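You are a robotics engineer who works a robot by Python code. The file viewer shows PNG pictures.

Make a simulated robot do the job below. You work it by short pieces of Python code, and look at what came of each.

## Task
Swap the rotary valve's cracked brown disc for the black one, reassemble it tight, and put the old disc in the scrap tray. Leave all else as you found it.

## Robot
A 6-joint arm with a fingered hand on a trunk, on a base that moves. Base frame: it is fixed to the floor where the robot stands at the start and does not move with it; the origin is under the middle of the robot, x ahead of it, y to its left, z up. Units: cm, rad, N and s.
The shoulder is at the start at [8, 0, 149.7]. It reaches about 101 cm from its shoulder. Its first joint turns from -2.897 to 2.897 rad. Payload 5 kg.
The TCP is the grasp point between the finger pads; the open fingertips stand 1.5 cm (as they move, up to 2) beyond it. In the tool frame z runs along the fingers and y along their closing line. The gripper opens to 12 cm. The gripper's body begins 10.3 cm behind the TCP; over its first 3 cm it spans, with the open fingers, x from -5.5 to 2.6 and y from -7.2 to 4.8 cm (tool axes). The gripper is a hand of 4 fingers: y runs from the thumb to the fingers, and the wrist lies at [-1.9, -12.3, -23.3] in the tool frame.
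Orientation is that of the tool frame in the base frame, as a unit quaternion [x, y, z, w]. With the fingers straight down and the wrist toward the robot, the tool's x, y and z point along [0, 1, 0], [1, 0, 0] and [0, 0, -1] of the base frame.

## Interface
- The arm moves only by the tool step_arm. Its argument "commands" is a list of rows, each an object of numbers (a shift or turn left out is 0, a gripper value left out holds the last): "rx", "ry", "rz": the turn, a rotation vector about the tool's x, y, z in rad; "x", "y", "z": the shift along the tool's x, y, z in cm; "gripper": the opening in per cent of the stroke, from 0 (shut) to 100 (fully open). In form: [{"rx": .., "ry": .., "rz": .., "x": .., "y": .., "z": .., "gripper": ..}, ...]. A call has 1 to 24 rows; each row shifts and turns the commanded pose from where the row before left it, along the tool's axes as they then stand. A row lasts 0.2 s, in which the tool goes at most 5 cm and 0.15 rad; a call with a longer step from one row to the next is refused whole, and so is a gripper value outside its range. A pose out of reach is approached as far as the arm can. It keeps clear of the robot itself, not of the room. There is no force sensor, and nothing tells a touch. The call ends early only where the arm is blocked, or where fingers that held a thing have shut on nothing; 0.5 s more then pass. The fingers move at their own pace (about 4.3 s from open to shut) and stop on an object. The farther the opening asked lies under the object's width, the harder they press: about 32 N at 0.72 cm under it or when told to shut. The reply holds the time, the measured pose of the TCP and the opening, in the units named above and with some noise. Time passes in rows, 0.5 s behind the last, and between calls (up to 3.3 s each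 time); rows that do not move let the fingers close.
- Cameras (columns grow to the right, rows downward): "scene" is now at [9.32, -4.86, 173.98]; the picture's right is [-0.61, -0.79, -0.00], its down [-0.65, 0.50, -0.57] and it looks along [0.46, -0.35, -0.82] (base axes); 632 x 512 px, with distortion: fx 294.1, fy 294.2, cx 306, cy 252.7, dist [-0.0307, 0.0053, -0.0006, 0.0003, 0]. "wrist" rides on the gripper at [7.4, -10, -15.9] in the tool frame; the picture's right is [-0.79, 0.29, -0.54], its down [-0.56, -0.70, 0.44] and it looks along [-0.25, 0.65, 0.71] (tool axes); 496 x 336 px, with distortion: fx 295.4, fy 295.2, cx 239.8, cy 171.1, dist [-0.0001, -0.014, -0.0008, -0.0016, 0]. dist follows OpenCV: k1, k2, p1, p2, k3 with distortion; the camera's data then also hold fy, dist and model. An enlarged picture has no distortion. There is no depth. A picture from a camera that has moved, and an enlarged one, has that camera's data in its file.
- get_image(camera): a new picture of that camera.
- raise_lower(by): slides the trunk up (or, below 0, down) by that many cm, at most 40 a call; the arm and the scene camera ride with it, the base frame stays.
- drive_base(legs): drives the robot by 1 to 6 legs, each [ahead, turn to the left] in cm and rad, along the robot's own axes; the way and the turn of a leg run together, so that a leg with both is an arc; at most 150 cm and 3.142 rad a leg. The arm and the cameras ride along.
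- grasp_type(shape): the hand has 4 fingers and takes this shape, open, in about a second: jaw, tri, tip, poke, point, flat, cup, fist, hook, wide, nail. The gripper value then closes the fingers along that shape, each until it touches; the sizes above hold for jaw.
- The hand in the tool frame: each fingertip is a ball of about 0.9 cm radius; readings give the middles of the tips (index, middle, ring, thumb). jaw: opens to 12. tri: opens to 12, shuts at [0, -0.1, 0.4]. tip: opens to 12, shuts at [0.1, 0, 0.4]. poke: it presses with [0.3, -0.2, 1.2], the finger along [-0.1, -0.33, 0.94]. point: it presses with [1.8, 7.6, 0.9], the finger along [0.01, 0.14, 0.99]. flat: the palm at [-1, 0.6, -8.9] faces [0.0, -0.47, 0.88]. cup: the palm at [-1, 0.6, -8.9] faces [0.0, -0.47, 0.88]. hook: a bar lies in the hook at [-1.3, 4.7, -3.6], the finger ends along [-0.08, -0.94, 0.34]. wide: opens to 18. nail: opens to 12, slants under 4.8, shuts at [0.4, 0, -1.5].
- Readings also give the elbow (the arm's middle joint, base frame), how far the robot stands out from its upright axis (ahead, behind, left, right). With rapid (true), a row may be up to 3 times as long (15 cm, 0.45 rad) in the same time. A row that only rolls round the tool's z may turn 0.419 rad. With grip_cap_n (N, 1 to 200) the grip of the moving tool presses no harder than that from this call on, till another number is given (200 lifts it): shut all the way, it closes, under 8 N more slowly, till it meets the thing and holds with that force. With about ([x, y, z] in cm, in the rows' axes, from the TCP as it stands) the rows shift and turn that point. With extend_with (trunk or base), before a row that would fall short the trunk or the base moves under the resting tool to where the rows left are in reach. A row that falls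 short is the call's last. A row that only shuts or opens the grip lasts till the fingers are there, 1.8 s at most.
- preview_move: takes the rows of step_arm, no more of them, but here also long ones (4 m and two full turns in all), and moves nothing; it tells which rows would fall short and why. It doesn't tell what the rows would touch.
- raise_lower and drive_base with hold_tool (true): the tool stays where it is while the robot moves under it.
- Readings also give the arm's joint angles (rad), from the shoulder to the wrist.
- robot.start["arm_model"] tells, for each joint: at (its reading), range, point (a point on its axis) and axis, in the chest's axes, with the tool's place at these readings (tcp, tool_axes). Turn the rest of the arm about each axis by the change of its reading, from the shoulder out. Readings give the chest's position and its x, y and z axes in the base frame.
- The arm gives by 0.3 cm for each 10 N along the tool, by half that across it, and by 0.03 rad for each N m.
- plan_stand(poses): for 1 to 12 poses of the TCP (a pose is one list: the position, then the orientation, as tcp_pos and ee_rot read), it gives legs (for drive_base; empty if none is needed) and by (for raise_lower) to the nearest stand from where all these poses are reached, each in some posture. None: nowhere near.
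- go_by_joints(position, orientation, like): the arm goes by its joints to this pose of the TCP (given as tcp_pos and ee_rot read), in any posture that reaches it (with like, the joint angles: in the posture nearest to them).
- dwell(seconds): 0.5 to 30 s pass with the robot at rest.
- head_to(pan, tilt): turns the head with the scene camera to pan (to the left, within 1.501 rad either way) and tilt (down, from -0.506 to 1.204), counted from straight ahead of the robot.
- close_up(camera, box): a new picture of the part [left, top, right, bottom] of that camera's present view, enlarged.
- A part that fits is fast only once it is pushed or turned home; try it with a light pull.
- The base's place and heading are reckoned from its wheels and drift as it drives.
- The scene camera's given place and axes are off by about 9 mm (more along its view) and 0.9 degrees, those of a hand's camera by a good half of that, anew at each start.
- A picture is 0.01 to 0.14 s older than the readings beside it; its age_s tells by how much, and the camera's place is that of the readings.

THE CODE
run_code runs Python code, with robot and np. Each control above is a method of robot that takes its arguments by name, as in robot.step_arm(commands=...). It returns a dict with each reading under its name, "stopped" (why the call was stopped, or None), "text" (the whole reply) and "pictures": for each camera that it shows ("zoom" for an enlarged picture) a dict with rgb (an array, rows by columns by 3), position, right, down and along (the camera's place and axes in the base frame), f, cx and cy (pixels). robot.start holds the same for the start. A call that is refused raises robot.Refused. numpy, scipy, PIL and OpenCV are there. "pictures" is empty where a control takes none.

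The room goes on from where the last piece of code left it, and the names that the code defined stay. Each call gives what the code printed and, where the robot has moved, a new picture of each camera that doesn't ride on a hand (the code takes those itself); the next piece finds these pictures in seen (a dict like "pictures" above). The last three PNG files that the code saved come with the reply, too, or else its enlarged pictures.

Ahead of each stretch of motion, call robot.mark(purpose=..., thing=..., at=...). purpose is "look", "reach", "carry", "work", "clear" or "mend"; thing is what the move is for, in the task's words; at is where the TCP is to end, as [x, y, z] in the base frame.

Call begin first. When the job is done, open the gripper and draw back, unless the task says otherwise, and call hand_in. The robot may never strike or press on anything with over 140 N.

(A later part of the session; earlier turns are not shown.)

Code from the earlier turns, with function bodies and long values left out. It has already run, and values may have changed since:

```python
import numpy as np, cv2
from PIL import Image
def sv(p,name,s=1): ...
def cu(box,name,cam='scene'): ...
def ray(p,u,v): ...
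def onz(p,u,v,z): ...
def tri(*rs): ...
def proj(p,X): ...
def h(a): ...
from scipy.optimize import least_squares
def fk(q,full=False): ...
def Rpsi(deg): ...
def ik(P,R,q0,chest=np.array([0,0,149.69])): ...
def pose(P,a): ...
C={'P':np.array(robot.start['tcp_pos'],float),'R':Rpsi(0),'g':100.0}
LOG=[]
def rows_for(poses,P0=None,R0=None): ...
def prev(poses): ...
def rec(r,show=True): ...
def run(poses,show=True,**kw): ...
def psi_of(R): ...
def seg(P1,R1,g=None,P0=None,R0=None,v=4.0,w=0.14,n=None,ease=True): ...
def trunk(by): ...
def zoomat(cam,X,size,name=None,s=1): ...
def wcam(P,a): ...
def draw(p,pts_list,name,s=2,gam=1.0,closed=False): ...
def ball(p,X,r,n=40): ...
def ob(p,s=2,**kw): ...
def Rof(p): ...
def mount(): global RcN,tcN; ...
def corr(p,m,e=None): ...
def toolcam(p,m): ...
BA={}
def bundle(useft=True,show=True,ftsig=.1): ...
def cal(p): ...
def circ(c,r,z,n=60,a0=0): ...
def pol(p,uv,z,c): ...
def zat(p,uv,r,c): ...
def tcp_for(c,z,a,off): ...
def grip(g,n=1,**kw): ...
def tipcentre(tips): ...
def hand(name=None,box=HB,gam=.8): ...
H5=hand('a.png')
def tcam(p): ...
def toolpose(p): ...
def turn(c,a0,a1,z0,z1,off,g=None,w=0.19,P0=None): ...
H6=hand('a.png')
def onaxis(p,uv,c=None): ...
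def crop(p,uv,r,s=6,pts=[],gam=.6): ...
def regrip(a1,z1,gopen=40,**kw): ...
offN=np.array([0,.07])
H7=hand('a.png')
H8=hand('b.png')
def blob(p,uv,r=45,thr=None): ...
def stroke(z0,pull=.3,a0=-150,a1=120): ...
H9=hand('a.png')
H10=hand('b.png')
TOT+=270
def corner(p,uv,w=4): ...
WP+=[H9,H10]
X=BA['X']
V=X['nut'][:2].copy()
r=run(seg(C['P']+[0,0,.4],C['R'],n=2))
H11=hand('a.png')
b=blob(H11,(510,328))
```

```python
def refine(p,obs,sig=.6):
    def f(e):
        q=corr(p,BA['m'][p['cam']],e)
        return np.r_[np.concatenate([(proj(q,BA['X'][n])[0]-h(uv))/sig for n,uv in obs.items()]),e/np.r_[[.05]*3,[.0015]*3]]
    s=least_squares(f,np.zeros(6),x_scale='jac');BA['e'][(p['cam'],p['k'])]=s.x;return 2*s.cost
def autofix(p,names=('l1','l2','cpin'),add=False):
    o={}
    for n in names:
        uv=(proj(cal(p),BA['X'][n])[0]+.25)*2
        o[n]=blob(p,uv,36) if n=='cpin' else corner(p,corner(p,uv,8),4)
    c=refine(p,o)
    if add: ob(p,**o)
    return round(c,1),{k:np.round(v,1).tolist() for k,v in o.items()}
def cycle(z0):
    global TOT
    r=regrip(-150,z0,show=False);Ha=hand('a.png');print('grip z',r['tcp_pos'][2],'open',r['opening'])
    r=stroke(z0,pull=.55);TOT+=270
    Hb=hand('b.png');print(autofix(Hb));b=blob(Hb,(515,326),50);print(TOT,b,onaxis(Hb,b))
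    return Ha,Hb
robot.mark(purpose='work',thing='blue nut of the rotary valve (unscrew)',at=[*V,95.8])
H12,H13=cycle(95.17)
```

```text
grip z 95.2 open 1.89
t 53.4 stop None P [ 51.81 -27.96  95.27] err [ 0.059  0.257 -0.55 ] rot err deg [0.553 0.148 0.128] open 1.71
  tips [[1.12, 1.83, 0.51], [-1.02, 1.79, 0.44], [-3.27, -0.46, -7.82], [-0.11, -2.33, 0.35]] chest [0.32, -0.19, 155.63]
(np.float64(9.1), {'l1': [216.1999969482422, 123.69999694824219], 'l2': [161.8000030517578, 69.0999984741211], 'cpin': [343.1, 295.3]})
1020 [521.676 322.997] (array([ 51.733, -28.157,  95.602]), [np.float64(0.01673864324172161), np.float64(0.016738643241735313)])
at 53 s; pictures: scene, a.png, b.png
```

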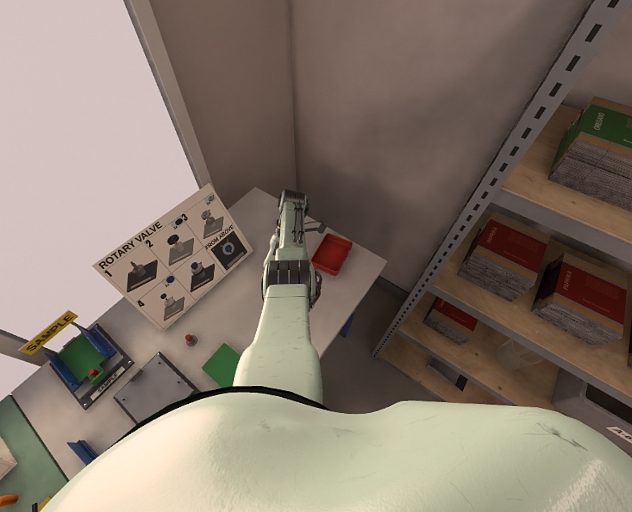

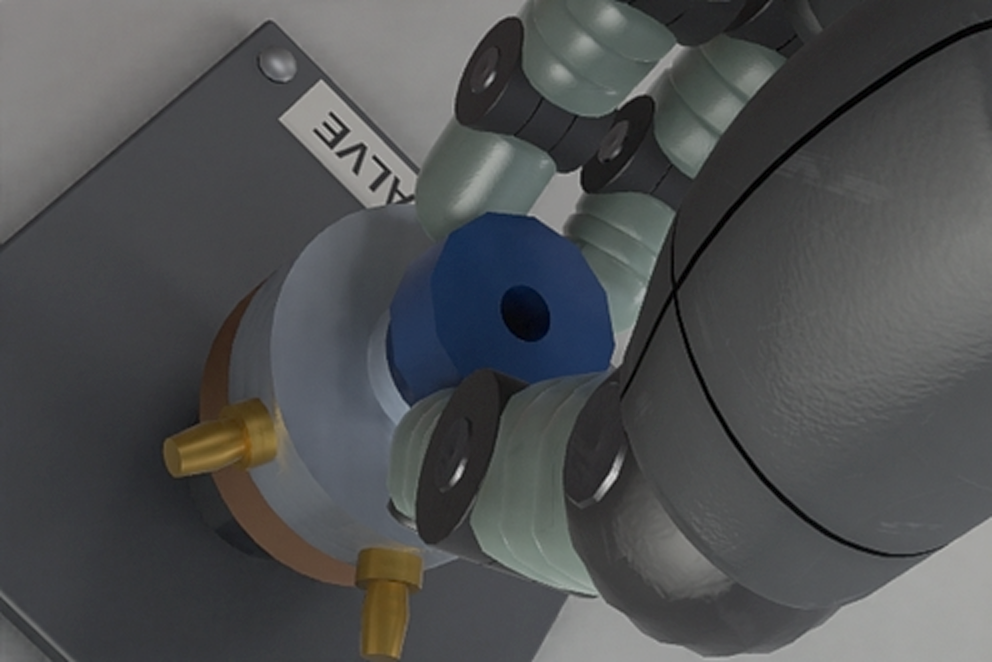

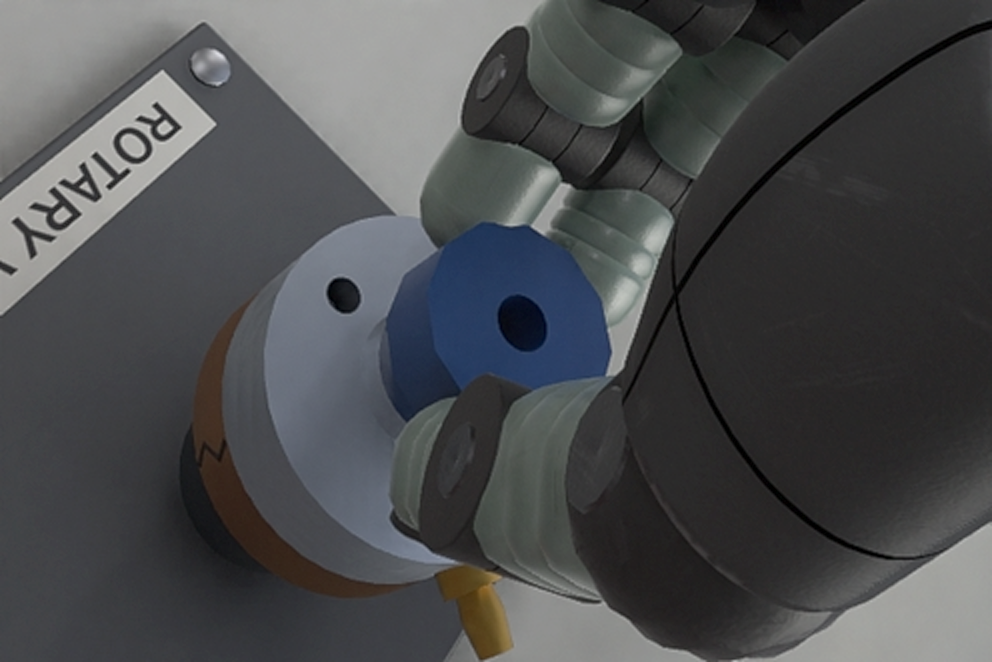

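```python
print(C['last']['text'])
def cycle(z0,pull=.42):
    global TOT
    r=regrip(-150,z0,show=False);Ha=hand('a.png');print('grip z',r['tcp_pos'][2],'open',r['opening'],r['chest position'],r['robot x, y, heading'])
    r=stroke(z0,pull=pull);TOT+=270
    Hb=hand('b.png');print(autofix(Hb)[0]);b=blob(Hb,(517,324),50);print(TOT,b,onaxis(Hb,b),'thread',95.25+TOT/360*.125)
    return Ha,Hb
robot.mark(purpose='work',thing='blue nut of the rotary valve (unscrew)',at=[*V,95.9])
H14,H15=cycle(95.4)
```

```text
time: 53.4
tcp_pos: [51.81, -27.96, 95.27]
ee_rot: [-0.26, 0.966, 0.005, 0.0]
opening: 1.71
shape: tri
fingertips: [[1.12, 1.83, 0.51], [-1.02, 1.79, 0.44], [-3.27, -0.46, -7.82], [-0.11, -2.33, 0.35]]
joint angles: [0.632, 0.784, 0.0, 0.578, 0.269, -1.96, -2.705]
elbow: [33.46, -18.24, 129.73]
joints allow a turn about the tool's z of: [4.712, -0.349]
trunk travel left (down, up): [-83.6, 0.4]
robot x, y, heading: [-0.02, 0.1, -0.004]
stands out: [66.1, 29.6, 33.8, 44.4]
chest position: [0.32, -0.19, 155.63]
chest axes: [[1.0, 0.0, -0.0015], [0.0, 1.0, 0.0009], [0.0015, -0.0009, 1.0]]
head pan, tilt: [-0.653, 0.96]
grip z 95.44 open 2.3 [0.1, -0.03, 155.65] [-0.02, 0.1, -0.004]
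t 66.2 stop None P [ 51.95 -28.17  95.53] err [ 0.199  0.047 -0.39 ] rot err deg [ 0.34  -0.383  0.128] open 2.11
  tips [[1.17, 1.88, 0.4], [-1.14, 1.76, 0.37], [-3.33, -0.56, -7.81], [-0.14, -2.19, 0.26]] chest [0.29, -0.21, 155.56]
1.3
1290 [517.183 320.111] (array([ 51.715, -28.156,  95.701]), [np.float64(0.0011290607477142931), np.float64(0.0011290607477016342)]) thread 95.69791666666667
at 66 s; pictures: scene, a.png, b.png
```

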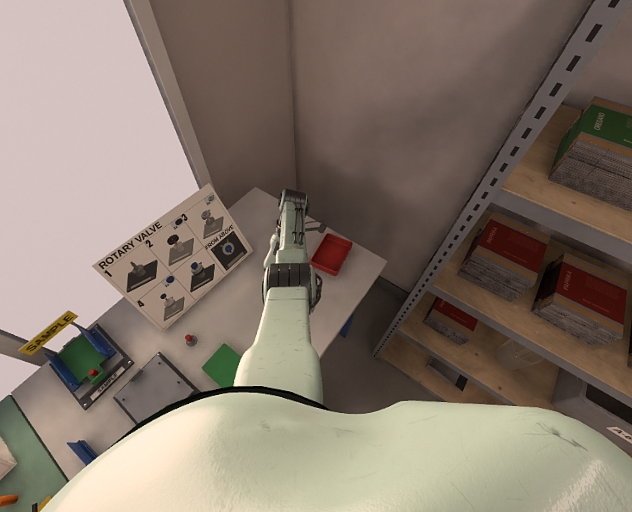

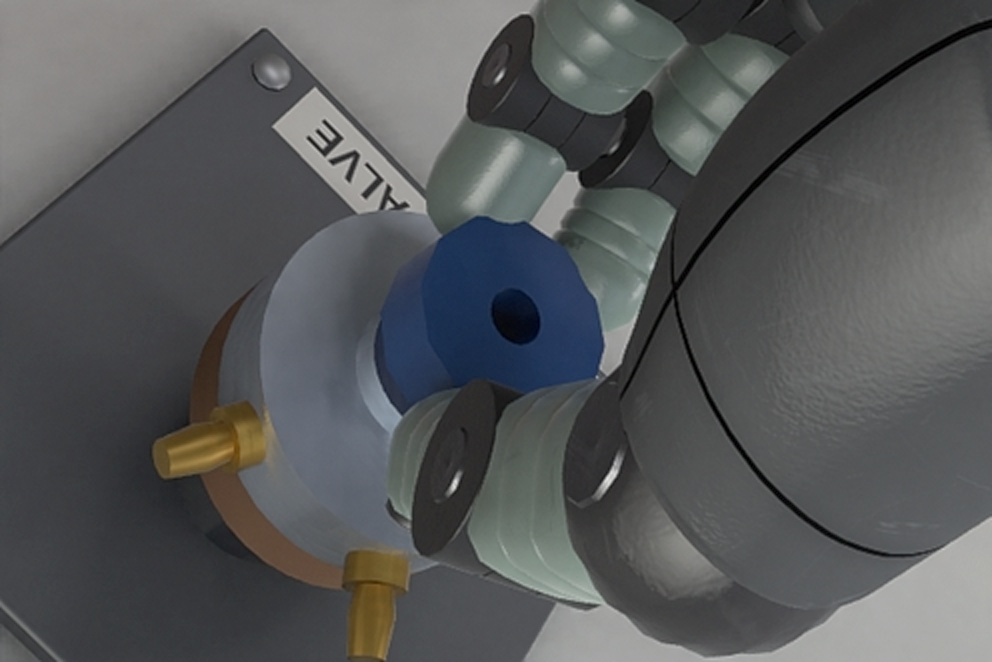

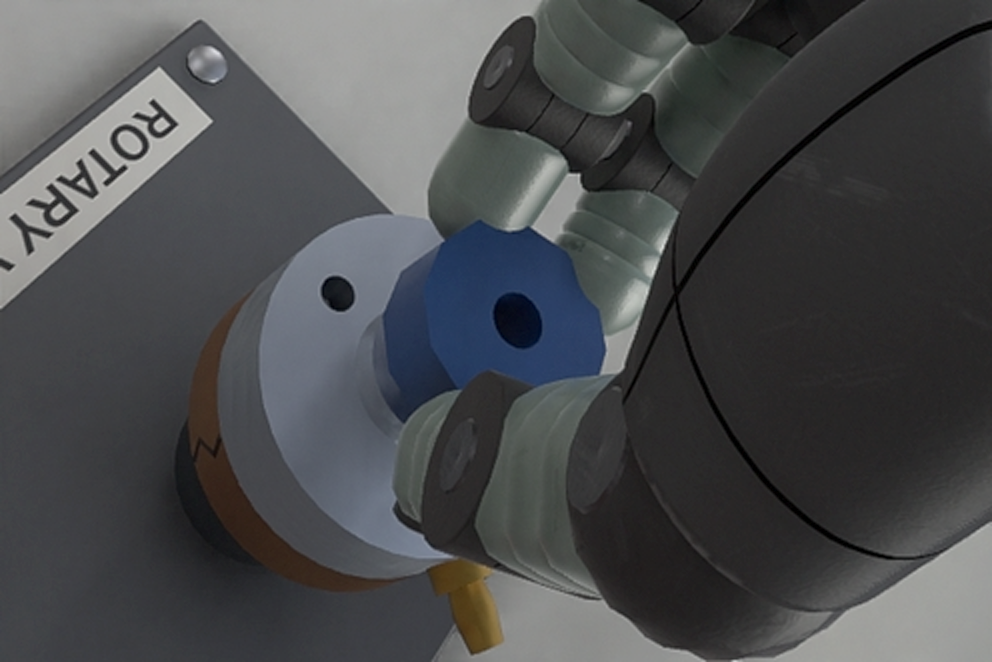

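```python
robot.mark(purpose='work',thing='blue nut of the rotary valve (unscrew)',at=[*V,96.0])
H16,H17=cycle(95.5)
```

```text
grip z 95.72 open 2.33 [-0.1, 0.01, 155.53] [-0.02, 0.1, -0.004]
t 79.0 stop None P [ 51.84 -27.97  95.92] err [ 0.089  0.247 -0.1  ] rot err deg [ 0.03  -0.111  0.49 ] open 2.07
  tips [[1.24, 1.87, 0.36], [-1.16, 1.71, 0.45], [-3.31, -0.51, -7.75], [-0.09, -2.18, 0.29]] chest [0.01, -0.11, 155.69]
1.4
1560 [513.638 321.559] (array([ 51.688, -28.154,  96.077]), [np.float64(0.02872368581913813), np.float64(0.028723685819131466)]) thread 95.79166666666667
at 79 s; pictures: scene, a.png, b.png
```

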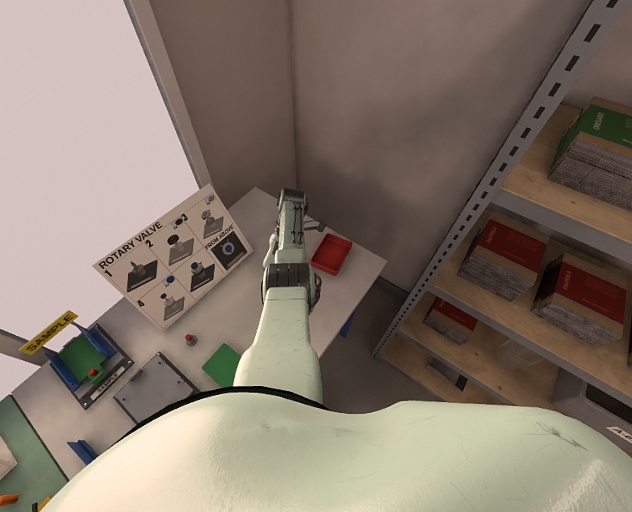

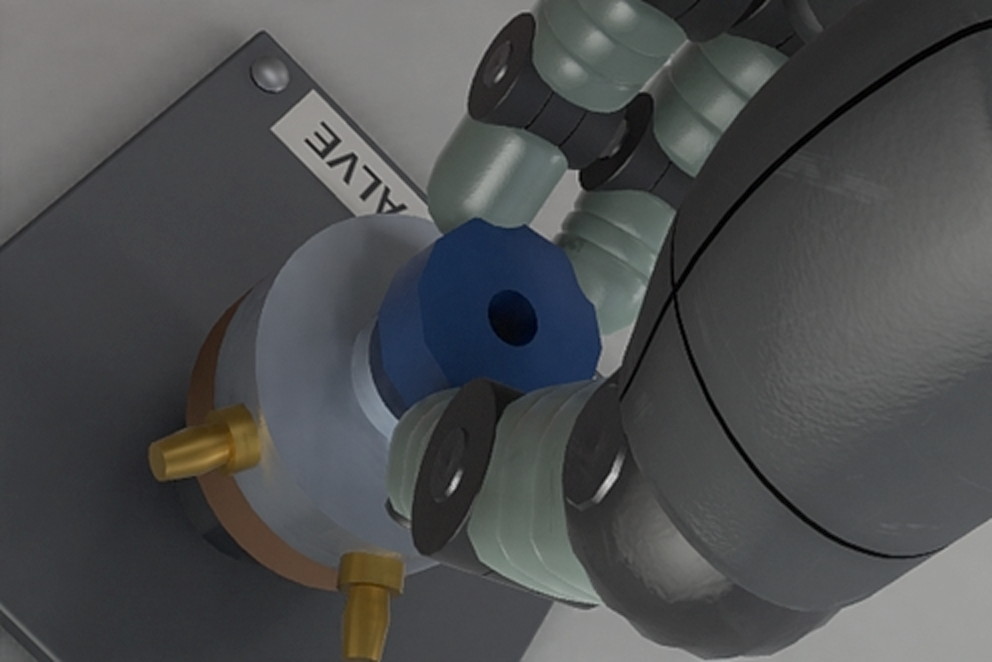

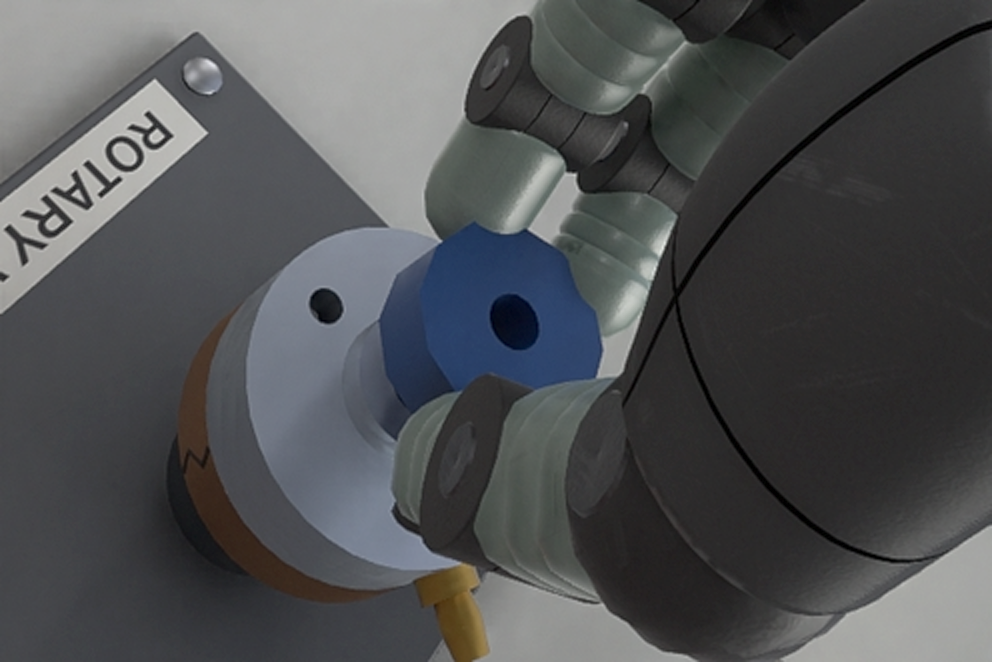

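```python
from scipy.interpolate import PchipInterpolator
def path(wps,v=4.0,w=.14):
    # wps: (P,psi,rows or None,gripper or None); smooth, no overshoot
    pts=[np.r_[C['P'],psi_of(C['R'])]]+[np.r_[p[0],p[1]] for p in wps]
    n=[p[2] or 1 for p in wps]
    while True:
        T=np.r_[0,np.cumsum(n)];Q=PchipInterpolator(np.r_[-1,T,T[-1]+1],np.array([pts[0]]+pts+[pts[-1]]))(np.arange(T[-1]+1))
        d=np.diff(Q,axis=0);bad=np.where((np.linalg.norm(d[:,:3],axis=1)>v+.7)|(np.abs(np.radians(d[:,3]))>w+.008))[0]
        if not len(bad): break
        for i in {int(np.searchsorted(T,b,side='right')-1) for b in bad}: n[i]+=1
    out=[]
    for i in range(1,T[-1]+1):
        j=int(np.searchsorted(T,i,side='left')-1);out.append((Q[i,:3],Rpsi(Q[i,3]),wps[j][3]))
    print('rows',n,len(out));return out
def check(ps):
    for i in range(0,len(ps),22):
        ch=ps[max(0,i-1):i+22] if i else ps[:22]
        t=robot.preview_move(commands=rows_for(ch))['text'].split('\n')[0];print(t)
        if 'every row' not in t: return False
    return True
print({k:BA['X'][k] for k in ('l1','dc','dp','cpin')})
N=np.array([48.5,-15.0]);P0=C['P'].copy()
ps=path([(P0+[0,0,.7],114,2,None),(P0+[0,.2,2.0],98,2,None),([50.2,-21,97.5],58,5,None),([*N,90],34,4,None),([*N,87.7],30,3,None)])
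if check(ps):
    robot.mark(purpose='carry',thing='blue nut of the rotary valve',at=[*N,87.7])
    r=run(ps);H18=hand('a.png');s18=zoomat('scene',[*N,87],16,'b.png',2)
```

```text
{'l1': array([ 45.071, -25.109,  86.88 ]), 'dc': array([ 78.572, -45.27 ,  87.229]), 'dp': array([ 76.69 , -45.003,  87.231]), 'cpin': array([ 49.891, -28.658,  92.853])}
rows [2, 3, 6, 4, 3] 18
would fall short: row 4 (row 4: joint 5 at its end (1 is at the shoulder); short by 0.7 cm and 0.105 rad; another posture of the arm reaches the last pose; with extend_with the robot looks for a place from which the rows are in reach)
at 79 s; pictures: scene
```

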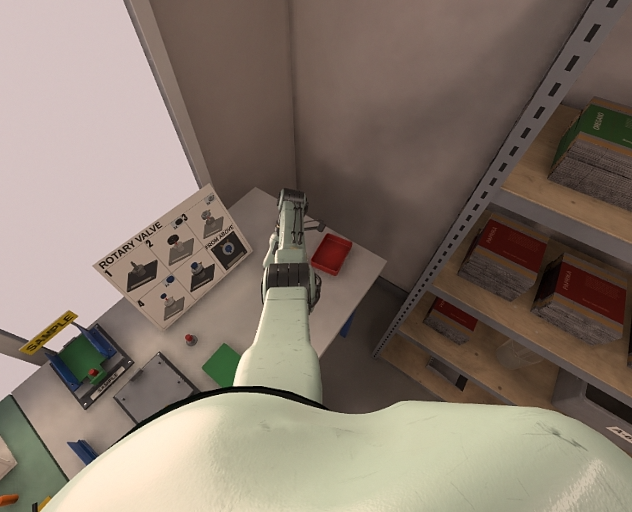

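```python
ps=path([(P0+[0,0,.35],110,2,None),(P0+[0,0,.8],95,2,None),(P0+[0,.3,1.5],80,2,None),([50.2,-21,97.0],52,4,None),([*N,90],33,4,None),([*N,87.72],30,3,None)])
if check(ps):
    robot.mark(purpose='carry',thing='blue nut of the rotary valve',at=[*N,87.7])
    r=run(ps);H18=hand('a.png');s18=zoomat('scene',[*N,87],16,'b.png',2);sV18=zoomat('scene',[*V,91],16,'c.png',2)
```

```text
rows [2, 2, 2, 4, 4, 3] 17
every row is in reach
t 82.6 stop None P [ 48.47 -14.84  87.79] err [-0.03  0.16  0.07] rot err deg [-0.084  0.313  0.411] open 2.22
  tips [[1.13, 2.03, 0.41], [-1.07, 1.81, 0.55], [-3.33, -0.56, -7.8], [-0.09, -2.18, 0.29]] chest [-0.02, -0.06, 155.68]
at 83 s; pictures: scene, a.png, b.png, c.png
```

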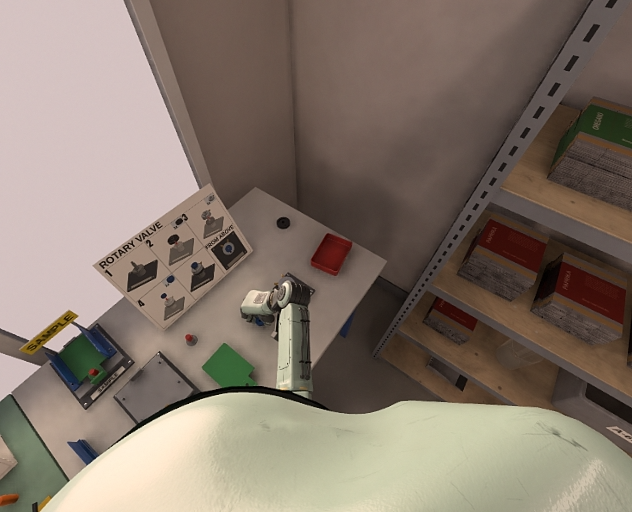

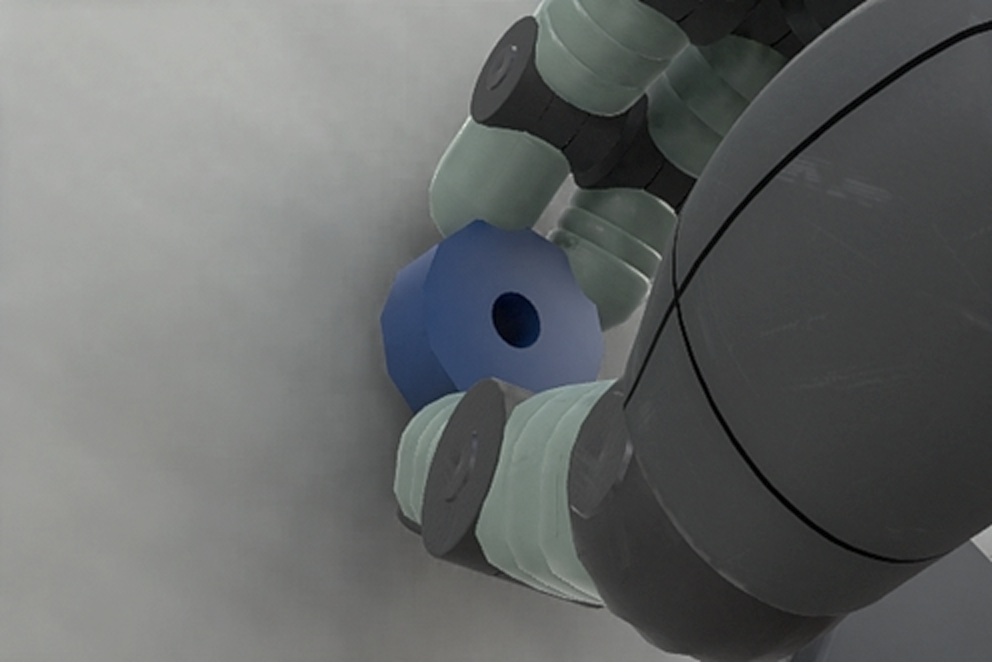

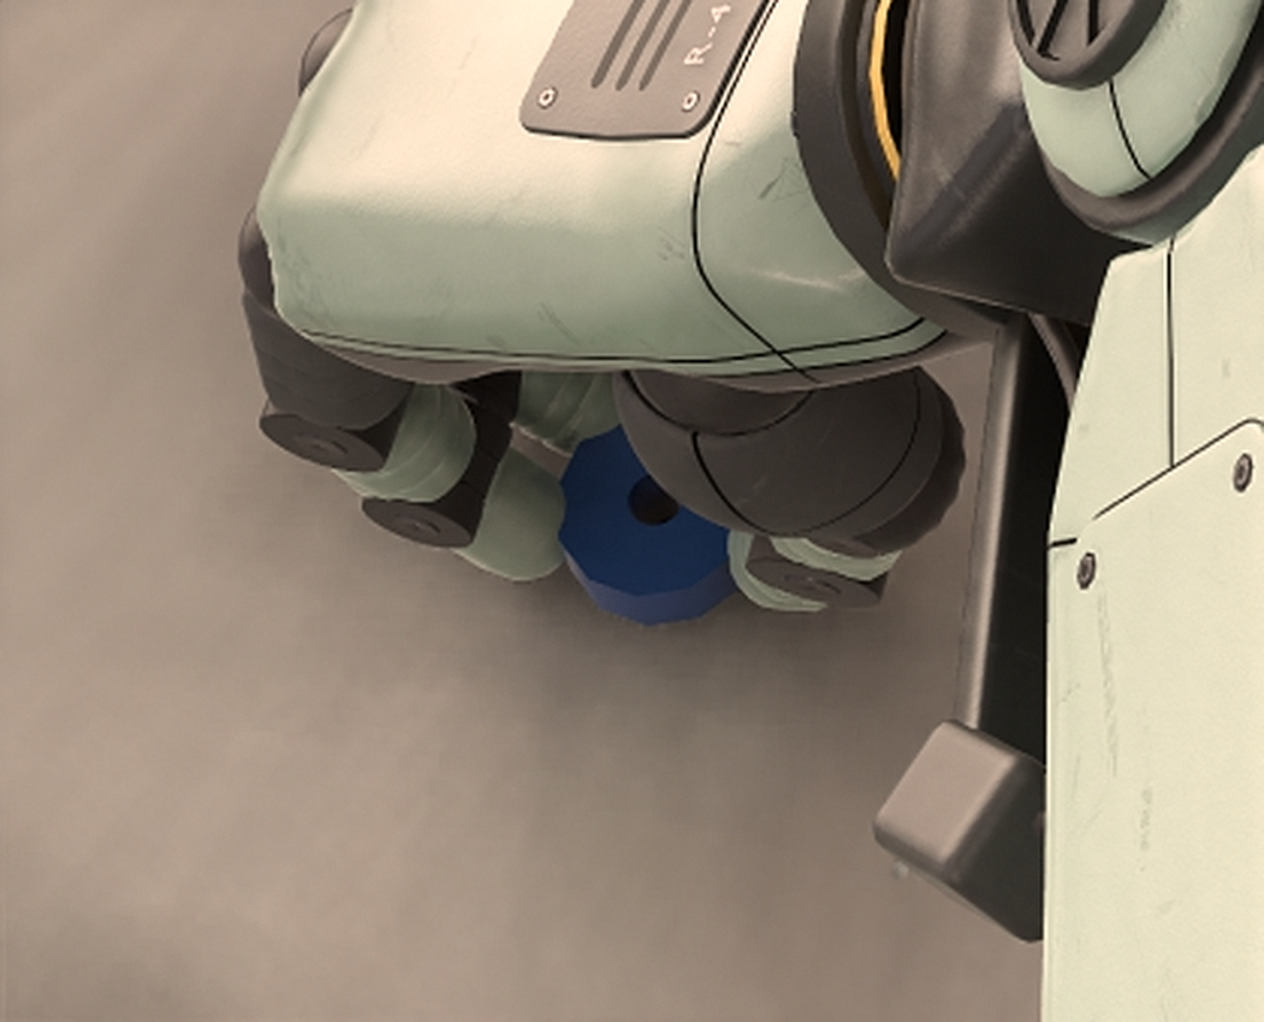

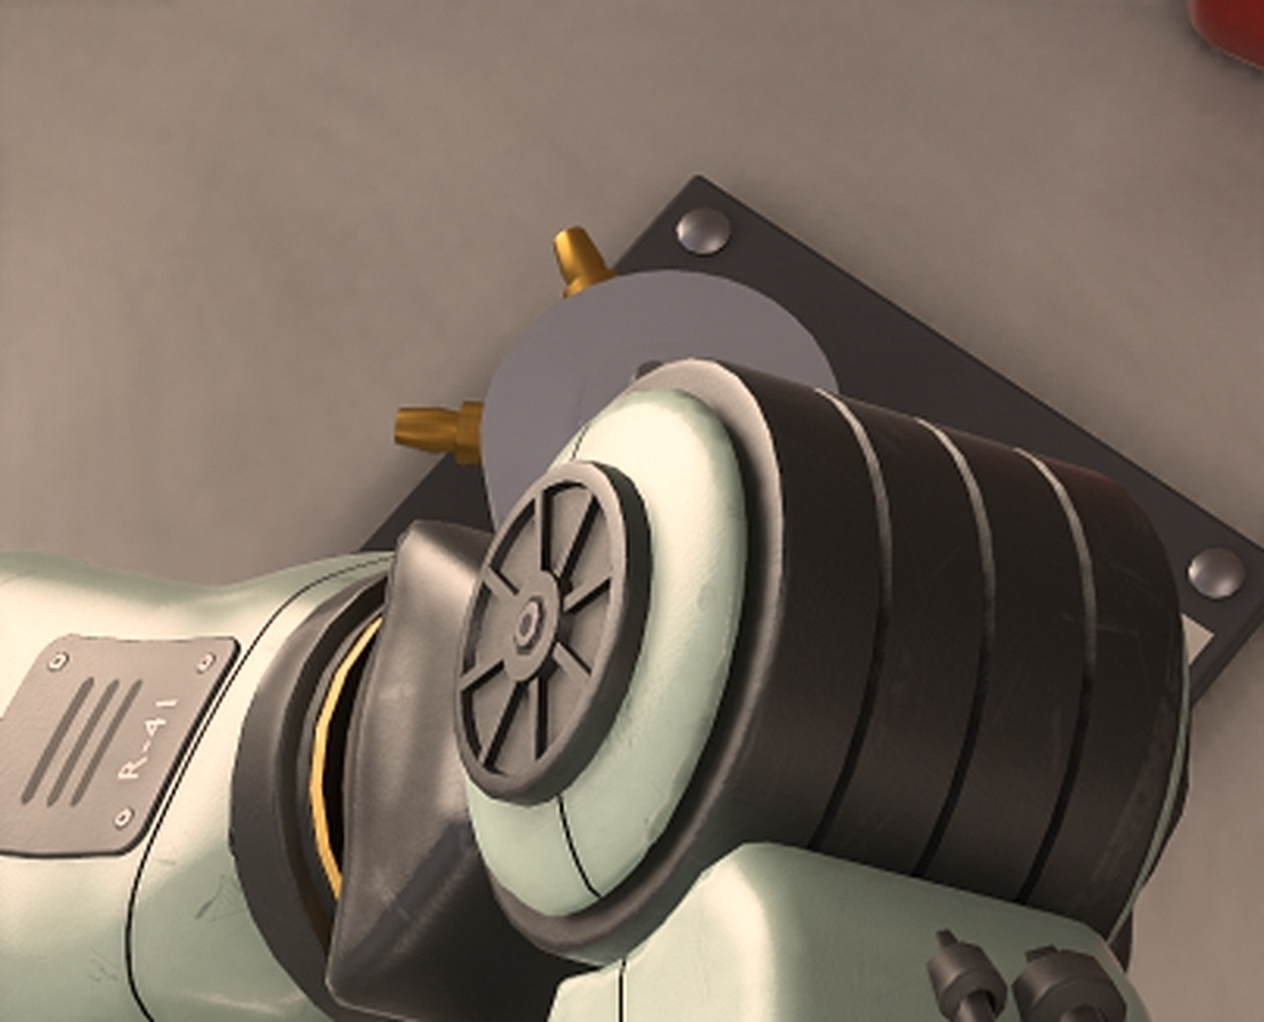

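```python
robot.mark(purpose='clear',thing='blue nut of the rotary valve',at=[*N,92])
r=grip(42);H19=hand('a.png');s19=zoomat('scene',[*N,87],16)
print(blob(H18,(516,320),50),blob(H19,(516,320),50))
offC=np.array([0,.05]);aC=-74.5
P=tcp_for(V,92.8,aC,offC)
ps=path([([*N,92],24,2,55),([50,-20,98],-15,5,64),([P[0],P[1],97],-68,7,64),(P,aC,4,64)])
if check(ps):
    robot.mark(purpose='reach',thing='grey cover of the rotary valve',at=P.tolist())
    r=run(ps);HB2=[105,125,355,295];H20=hand('b.png',HB2);s20=zoomat('scene',[*N,87],16,'c.png',2)
```

```text
t 84.2 stop None P [ 48.33 -14.71  87.81] err [-0.17  0.29  0.09] rot err deg [-0.099  0.057 -0.001] open 5.03
  tips [[1.21, 3.42, 0.43], [-1.13, 3.51, 0.48], [-3.32, -0.84, -6.59], [-0.01, -3.59, 0.41]] chest [-0.02, -0.07, 155.68]
[515.246 319.372] [516.154 320.033]
rows [2, 6, 8, 4] 20
every row is in reach
t 88.6 stop None P [ 51.61 -27.9   92.69] err [-0.093  0.208 -0.11 ] rot err deg [0.341 0.046 0.015] open 7.67
  tips [[1.15, 4.71, 0.5], [-1.11, 4.7, 0.42], [-3.32, -0.84, -6.59], [0.04, -4.75, 0.33]] chest [-0.01, -0.07, 155.68]
at 89 s; pictures: scene, a.png, b.png, c.png
```

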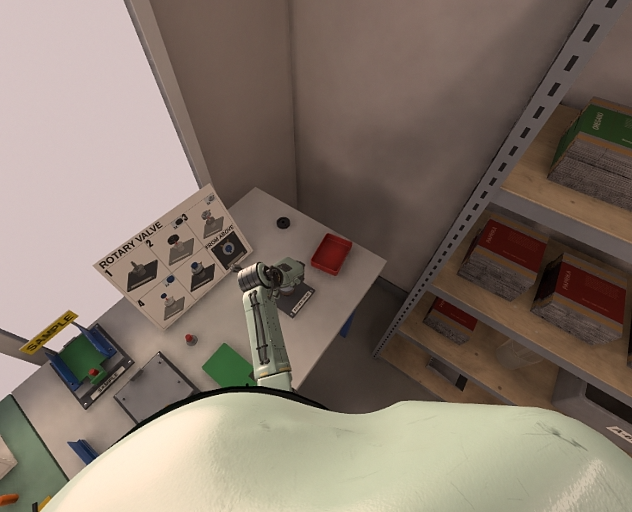

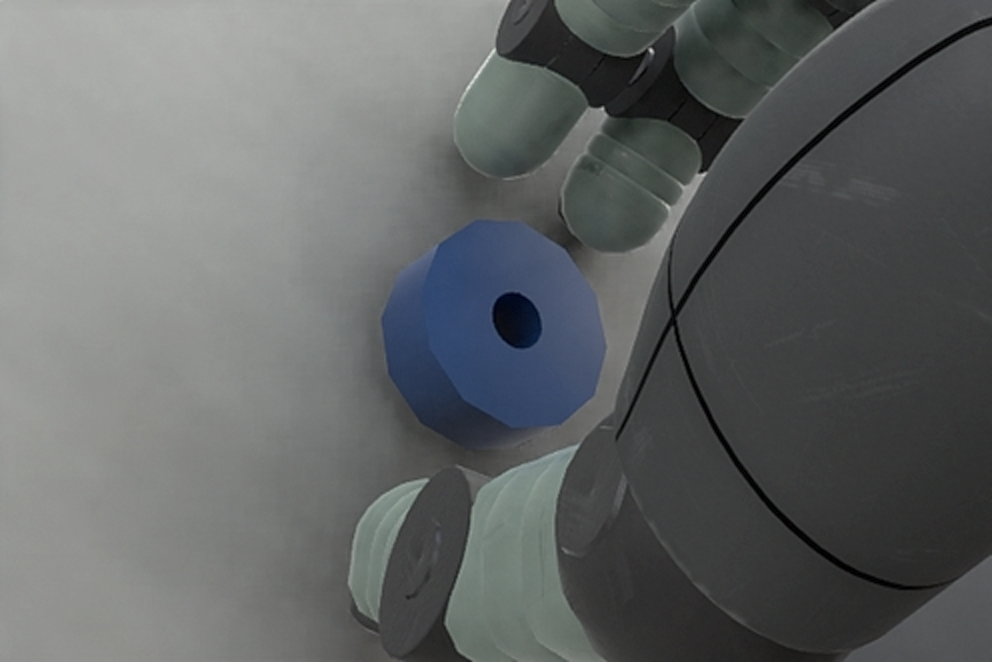

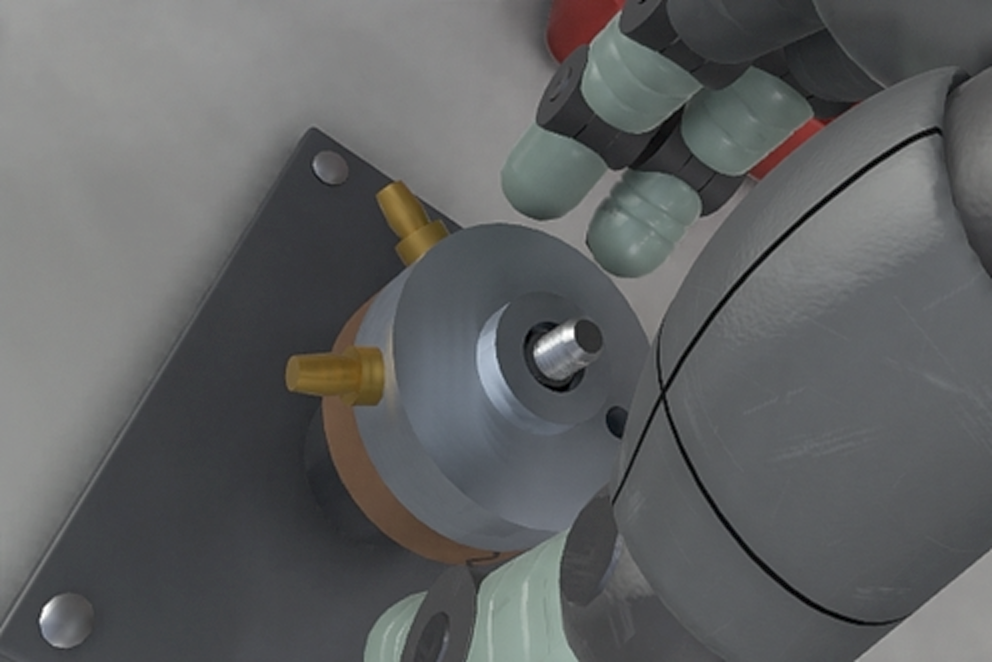

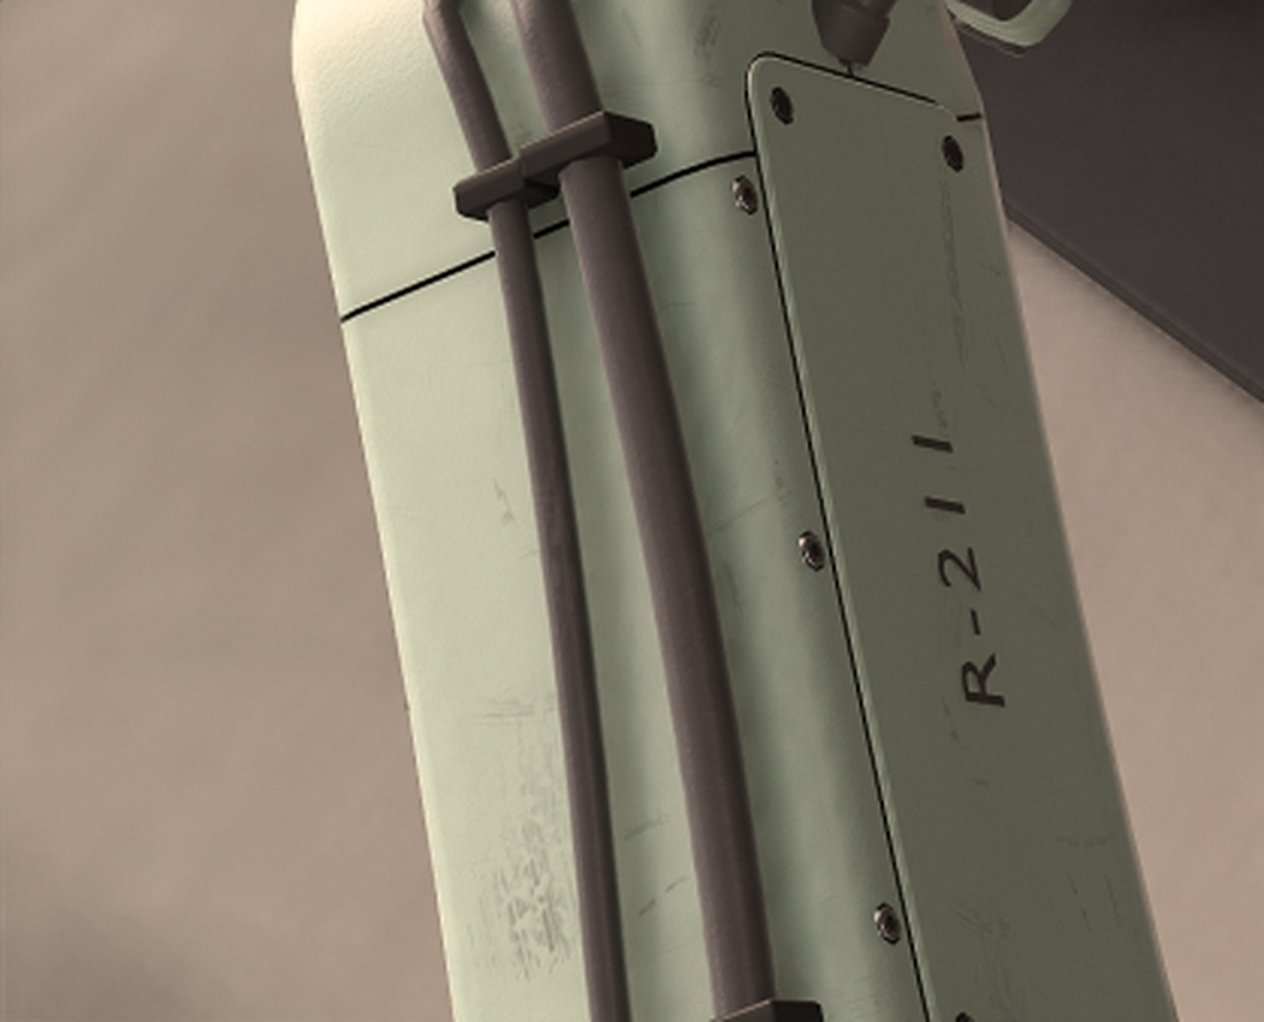

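```python
def truepose(p):
    q=cal(p);t=tcam(p);R=Rof(q)@Rof(t).T;return q['position']-R@t['position'],R
print(refine(H20,dict(rivBR=(330,167),rivBL=(67,620))))
print(onaxis(H20,(588,334)),onaxis(H20,(554.5,356)))
Pt,Rt=truepose(H20);print(Pt,toolpose(H20)[0],C['P'],Rt.T@(np.r_[V,92.85]-Pt))
mod=[circ(V,2.8,92.85),circ(V,2.8,91.25),circ(V,1.2,93.45),circ(V,.63,93.45,20),circ(V,.3,94.45,16),circ(BA['X']['cpin'],.3,92.85,12)]
draw(H20,[proj(cal(H20),m) for m in mod]+[ball(tcam(H20),t,.9) for t in LOG[-1]['tips']],'a.png',gam=.8)
print(tri(ray(cal(H19),*h((516.2,320)))),) if False else None
sv(s19,'b.png',2)
```

```text
12.138925850229242
(array([ 51.724, -28.158,  94.418]), [np.float64(0.0083236398384652), np.float64(0.008323639838470766)]) (array([ 51.713, -28.155,  93.392]), [np.float64(0.003415250318445545), np.float64(0.0034152503184348855)])
[ 51.499 -27.829  92.671] [ 51.445 -27.671  92.608] [ 51.703 -28.108  92.8  ] [ 0.122  0.372 -0.18 ]
at 89 s; pictures: a.png, b.png
```

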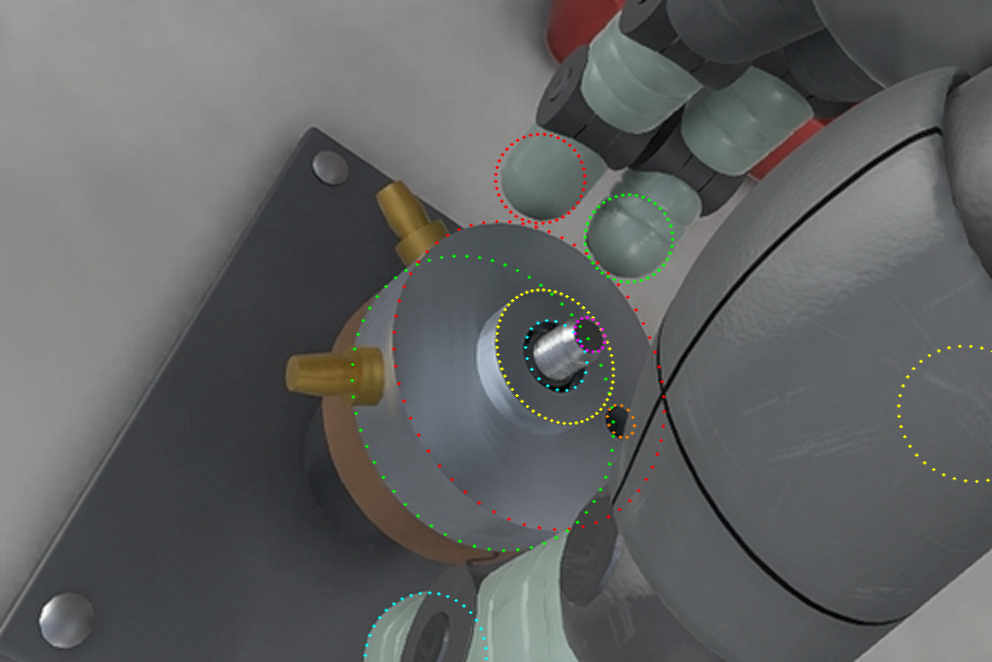

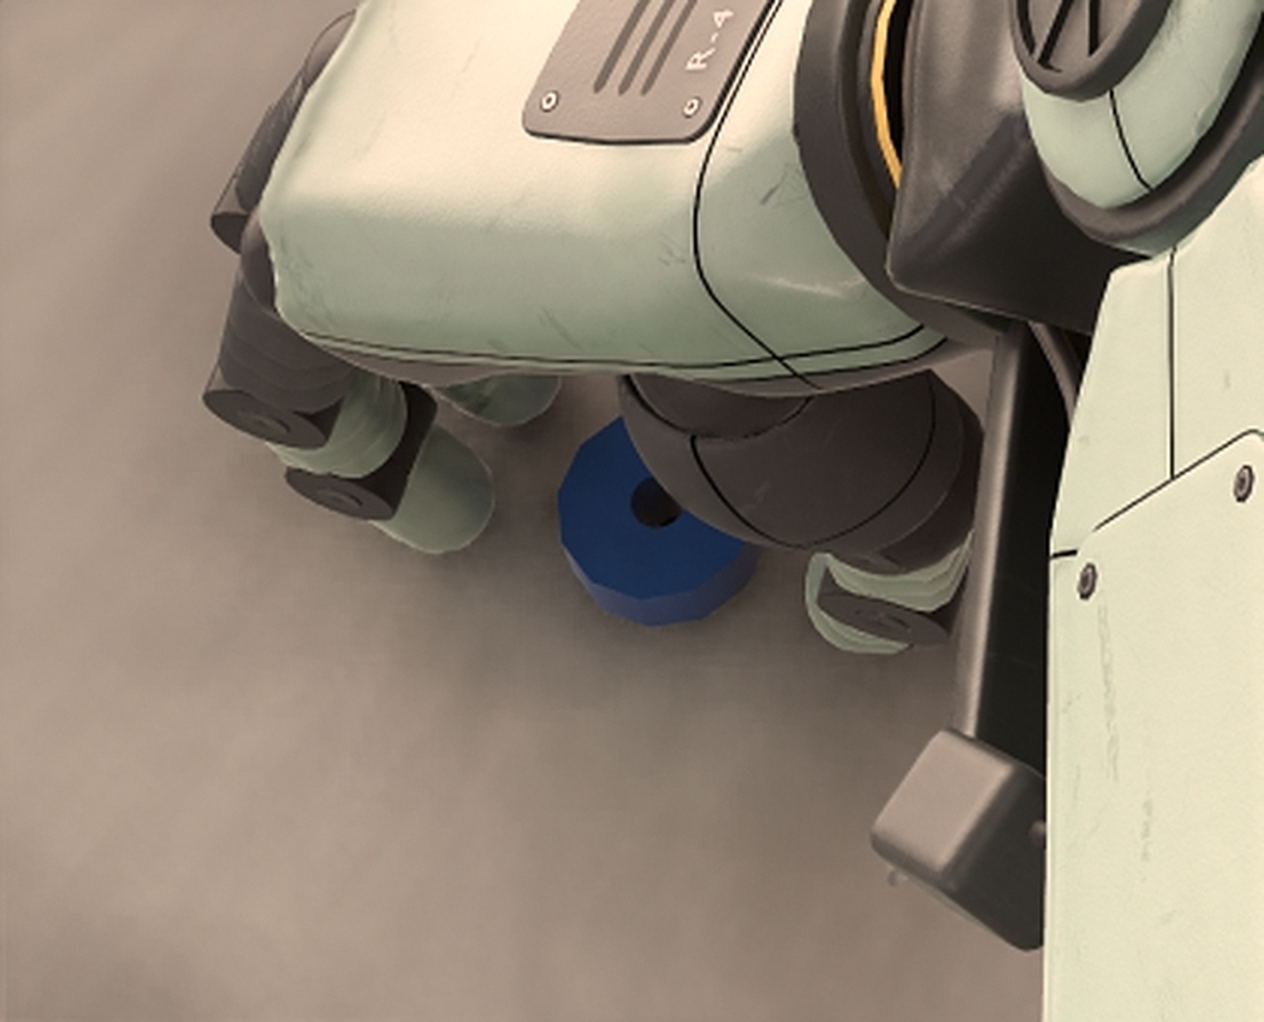

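```python
Hx=hand(None,HB2);print(blob(Hx,(588,334),30),blob(H20,(588,334),30))
P=C['P']+[.17,-.24,.12]
r=run([(P,C['R'],56),(P,C['R'],0),(P,C['R'],0)],grip_cap_n=15);print(tipcentre(r['fingertips']))
H21=hand('a.png',HB2)
```

```text
[588.565 335.527] [588.642 335.713]
t 90.9 stop None P [ 51.67 -28.07  92.86] err [-0.203  0.278 -0.06 ] rot err deg [ 0.243 -0.083  0.015] open 4.7
  tips [[1.11, 3.23, 0.49], [-1.12, 3.25, 0.48], [-3.37, -0.76, -7.26], [-0.05, -3.54, 0.25]] chest [-0.02, -0.08, 155.68]
(array([-0.035, -0.058]), np.float64(3.481771773256866))
at 91 s; pictures: scene, a.png
```

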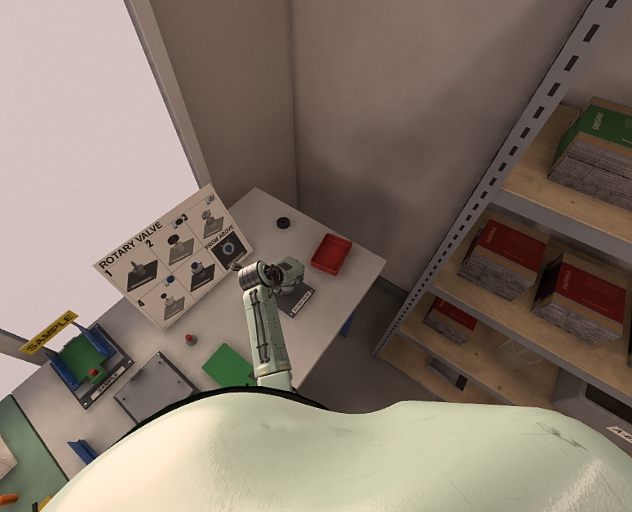

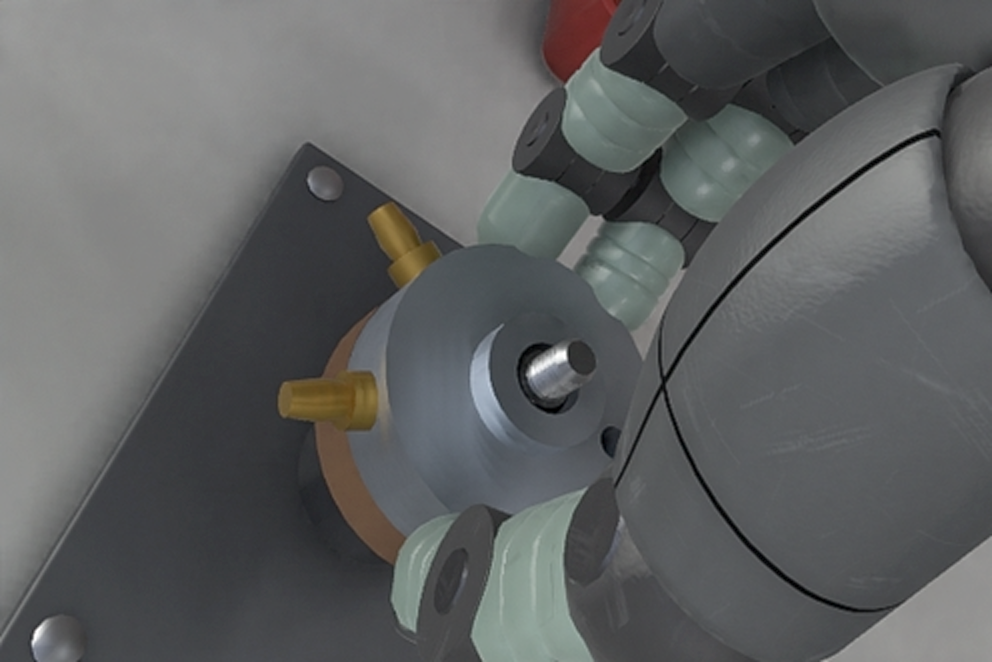

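```python
PC_grasp=C['P'].copy();P0=C['P'].copy();K=np.array([38.0,-32.0])
print(refine(H21,dict(rivBR=(324,183),rivBL=(58,641))),truepose(H21)[0])
ps=path([(P0+[0,0,1.2],aC,3,None),(P0+[0,0,4.4],aC,3,None),([44,-30.5,97],aC,3,None),([*K,90.3],aC,4,None),([*K,87.76],aC,3,None)])
if check(ps):
    robot.mark(purpose='carry',thing='grey cover of the rotary valve',at=[*K,87.76])
    r=run(ps);H22=hand('a.png',HB2);sV22=zoomat('scene',[*V,91],16,'b.png',2)
    w22=robot.get_image(camera='wrist')['pictures']['wrist'];sv(w22,'c.png',2)
```

```text
2.1115565027399037 [ 51.653 -28.097  92.935]
rows [3, 3, 3, 4, 3] 16
every row is in reach
t 94.5 stop None P [ 37.86 -31.77  87.67] err [-0.14  0.23 -0.09] rot err deg [-0.015  0.114  0.015] open 4.67
  tips [[1.11, 3.23, 0.49], [-1.12, 3.25, 0.48], [-3.33, -0.57, -7.79], [0.02, -3.68, 0.28]] chest [-0.03, -0.05, 155.68]
at 95 s; pictures: scene, a.png, b.png, c.png
```

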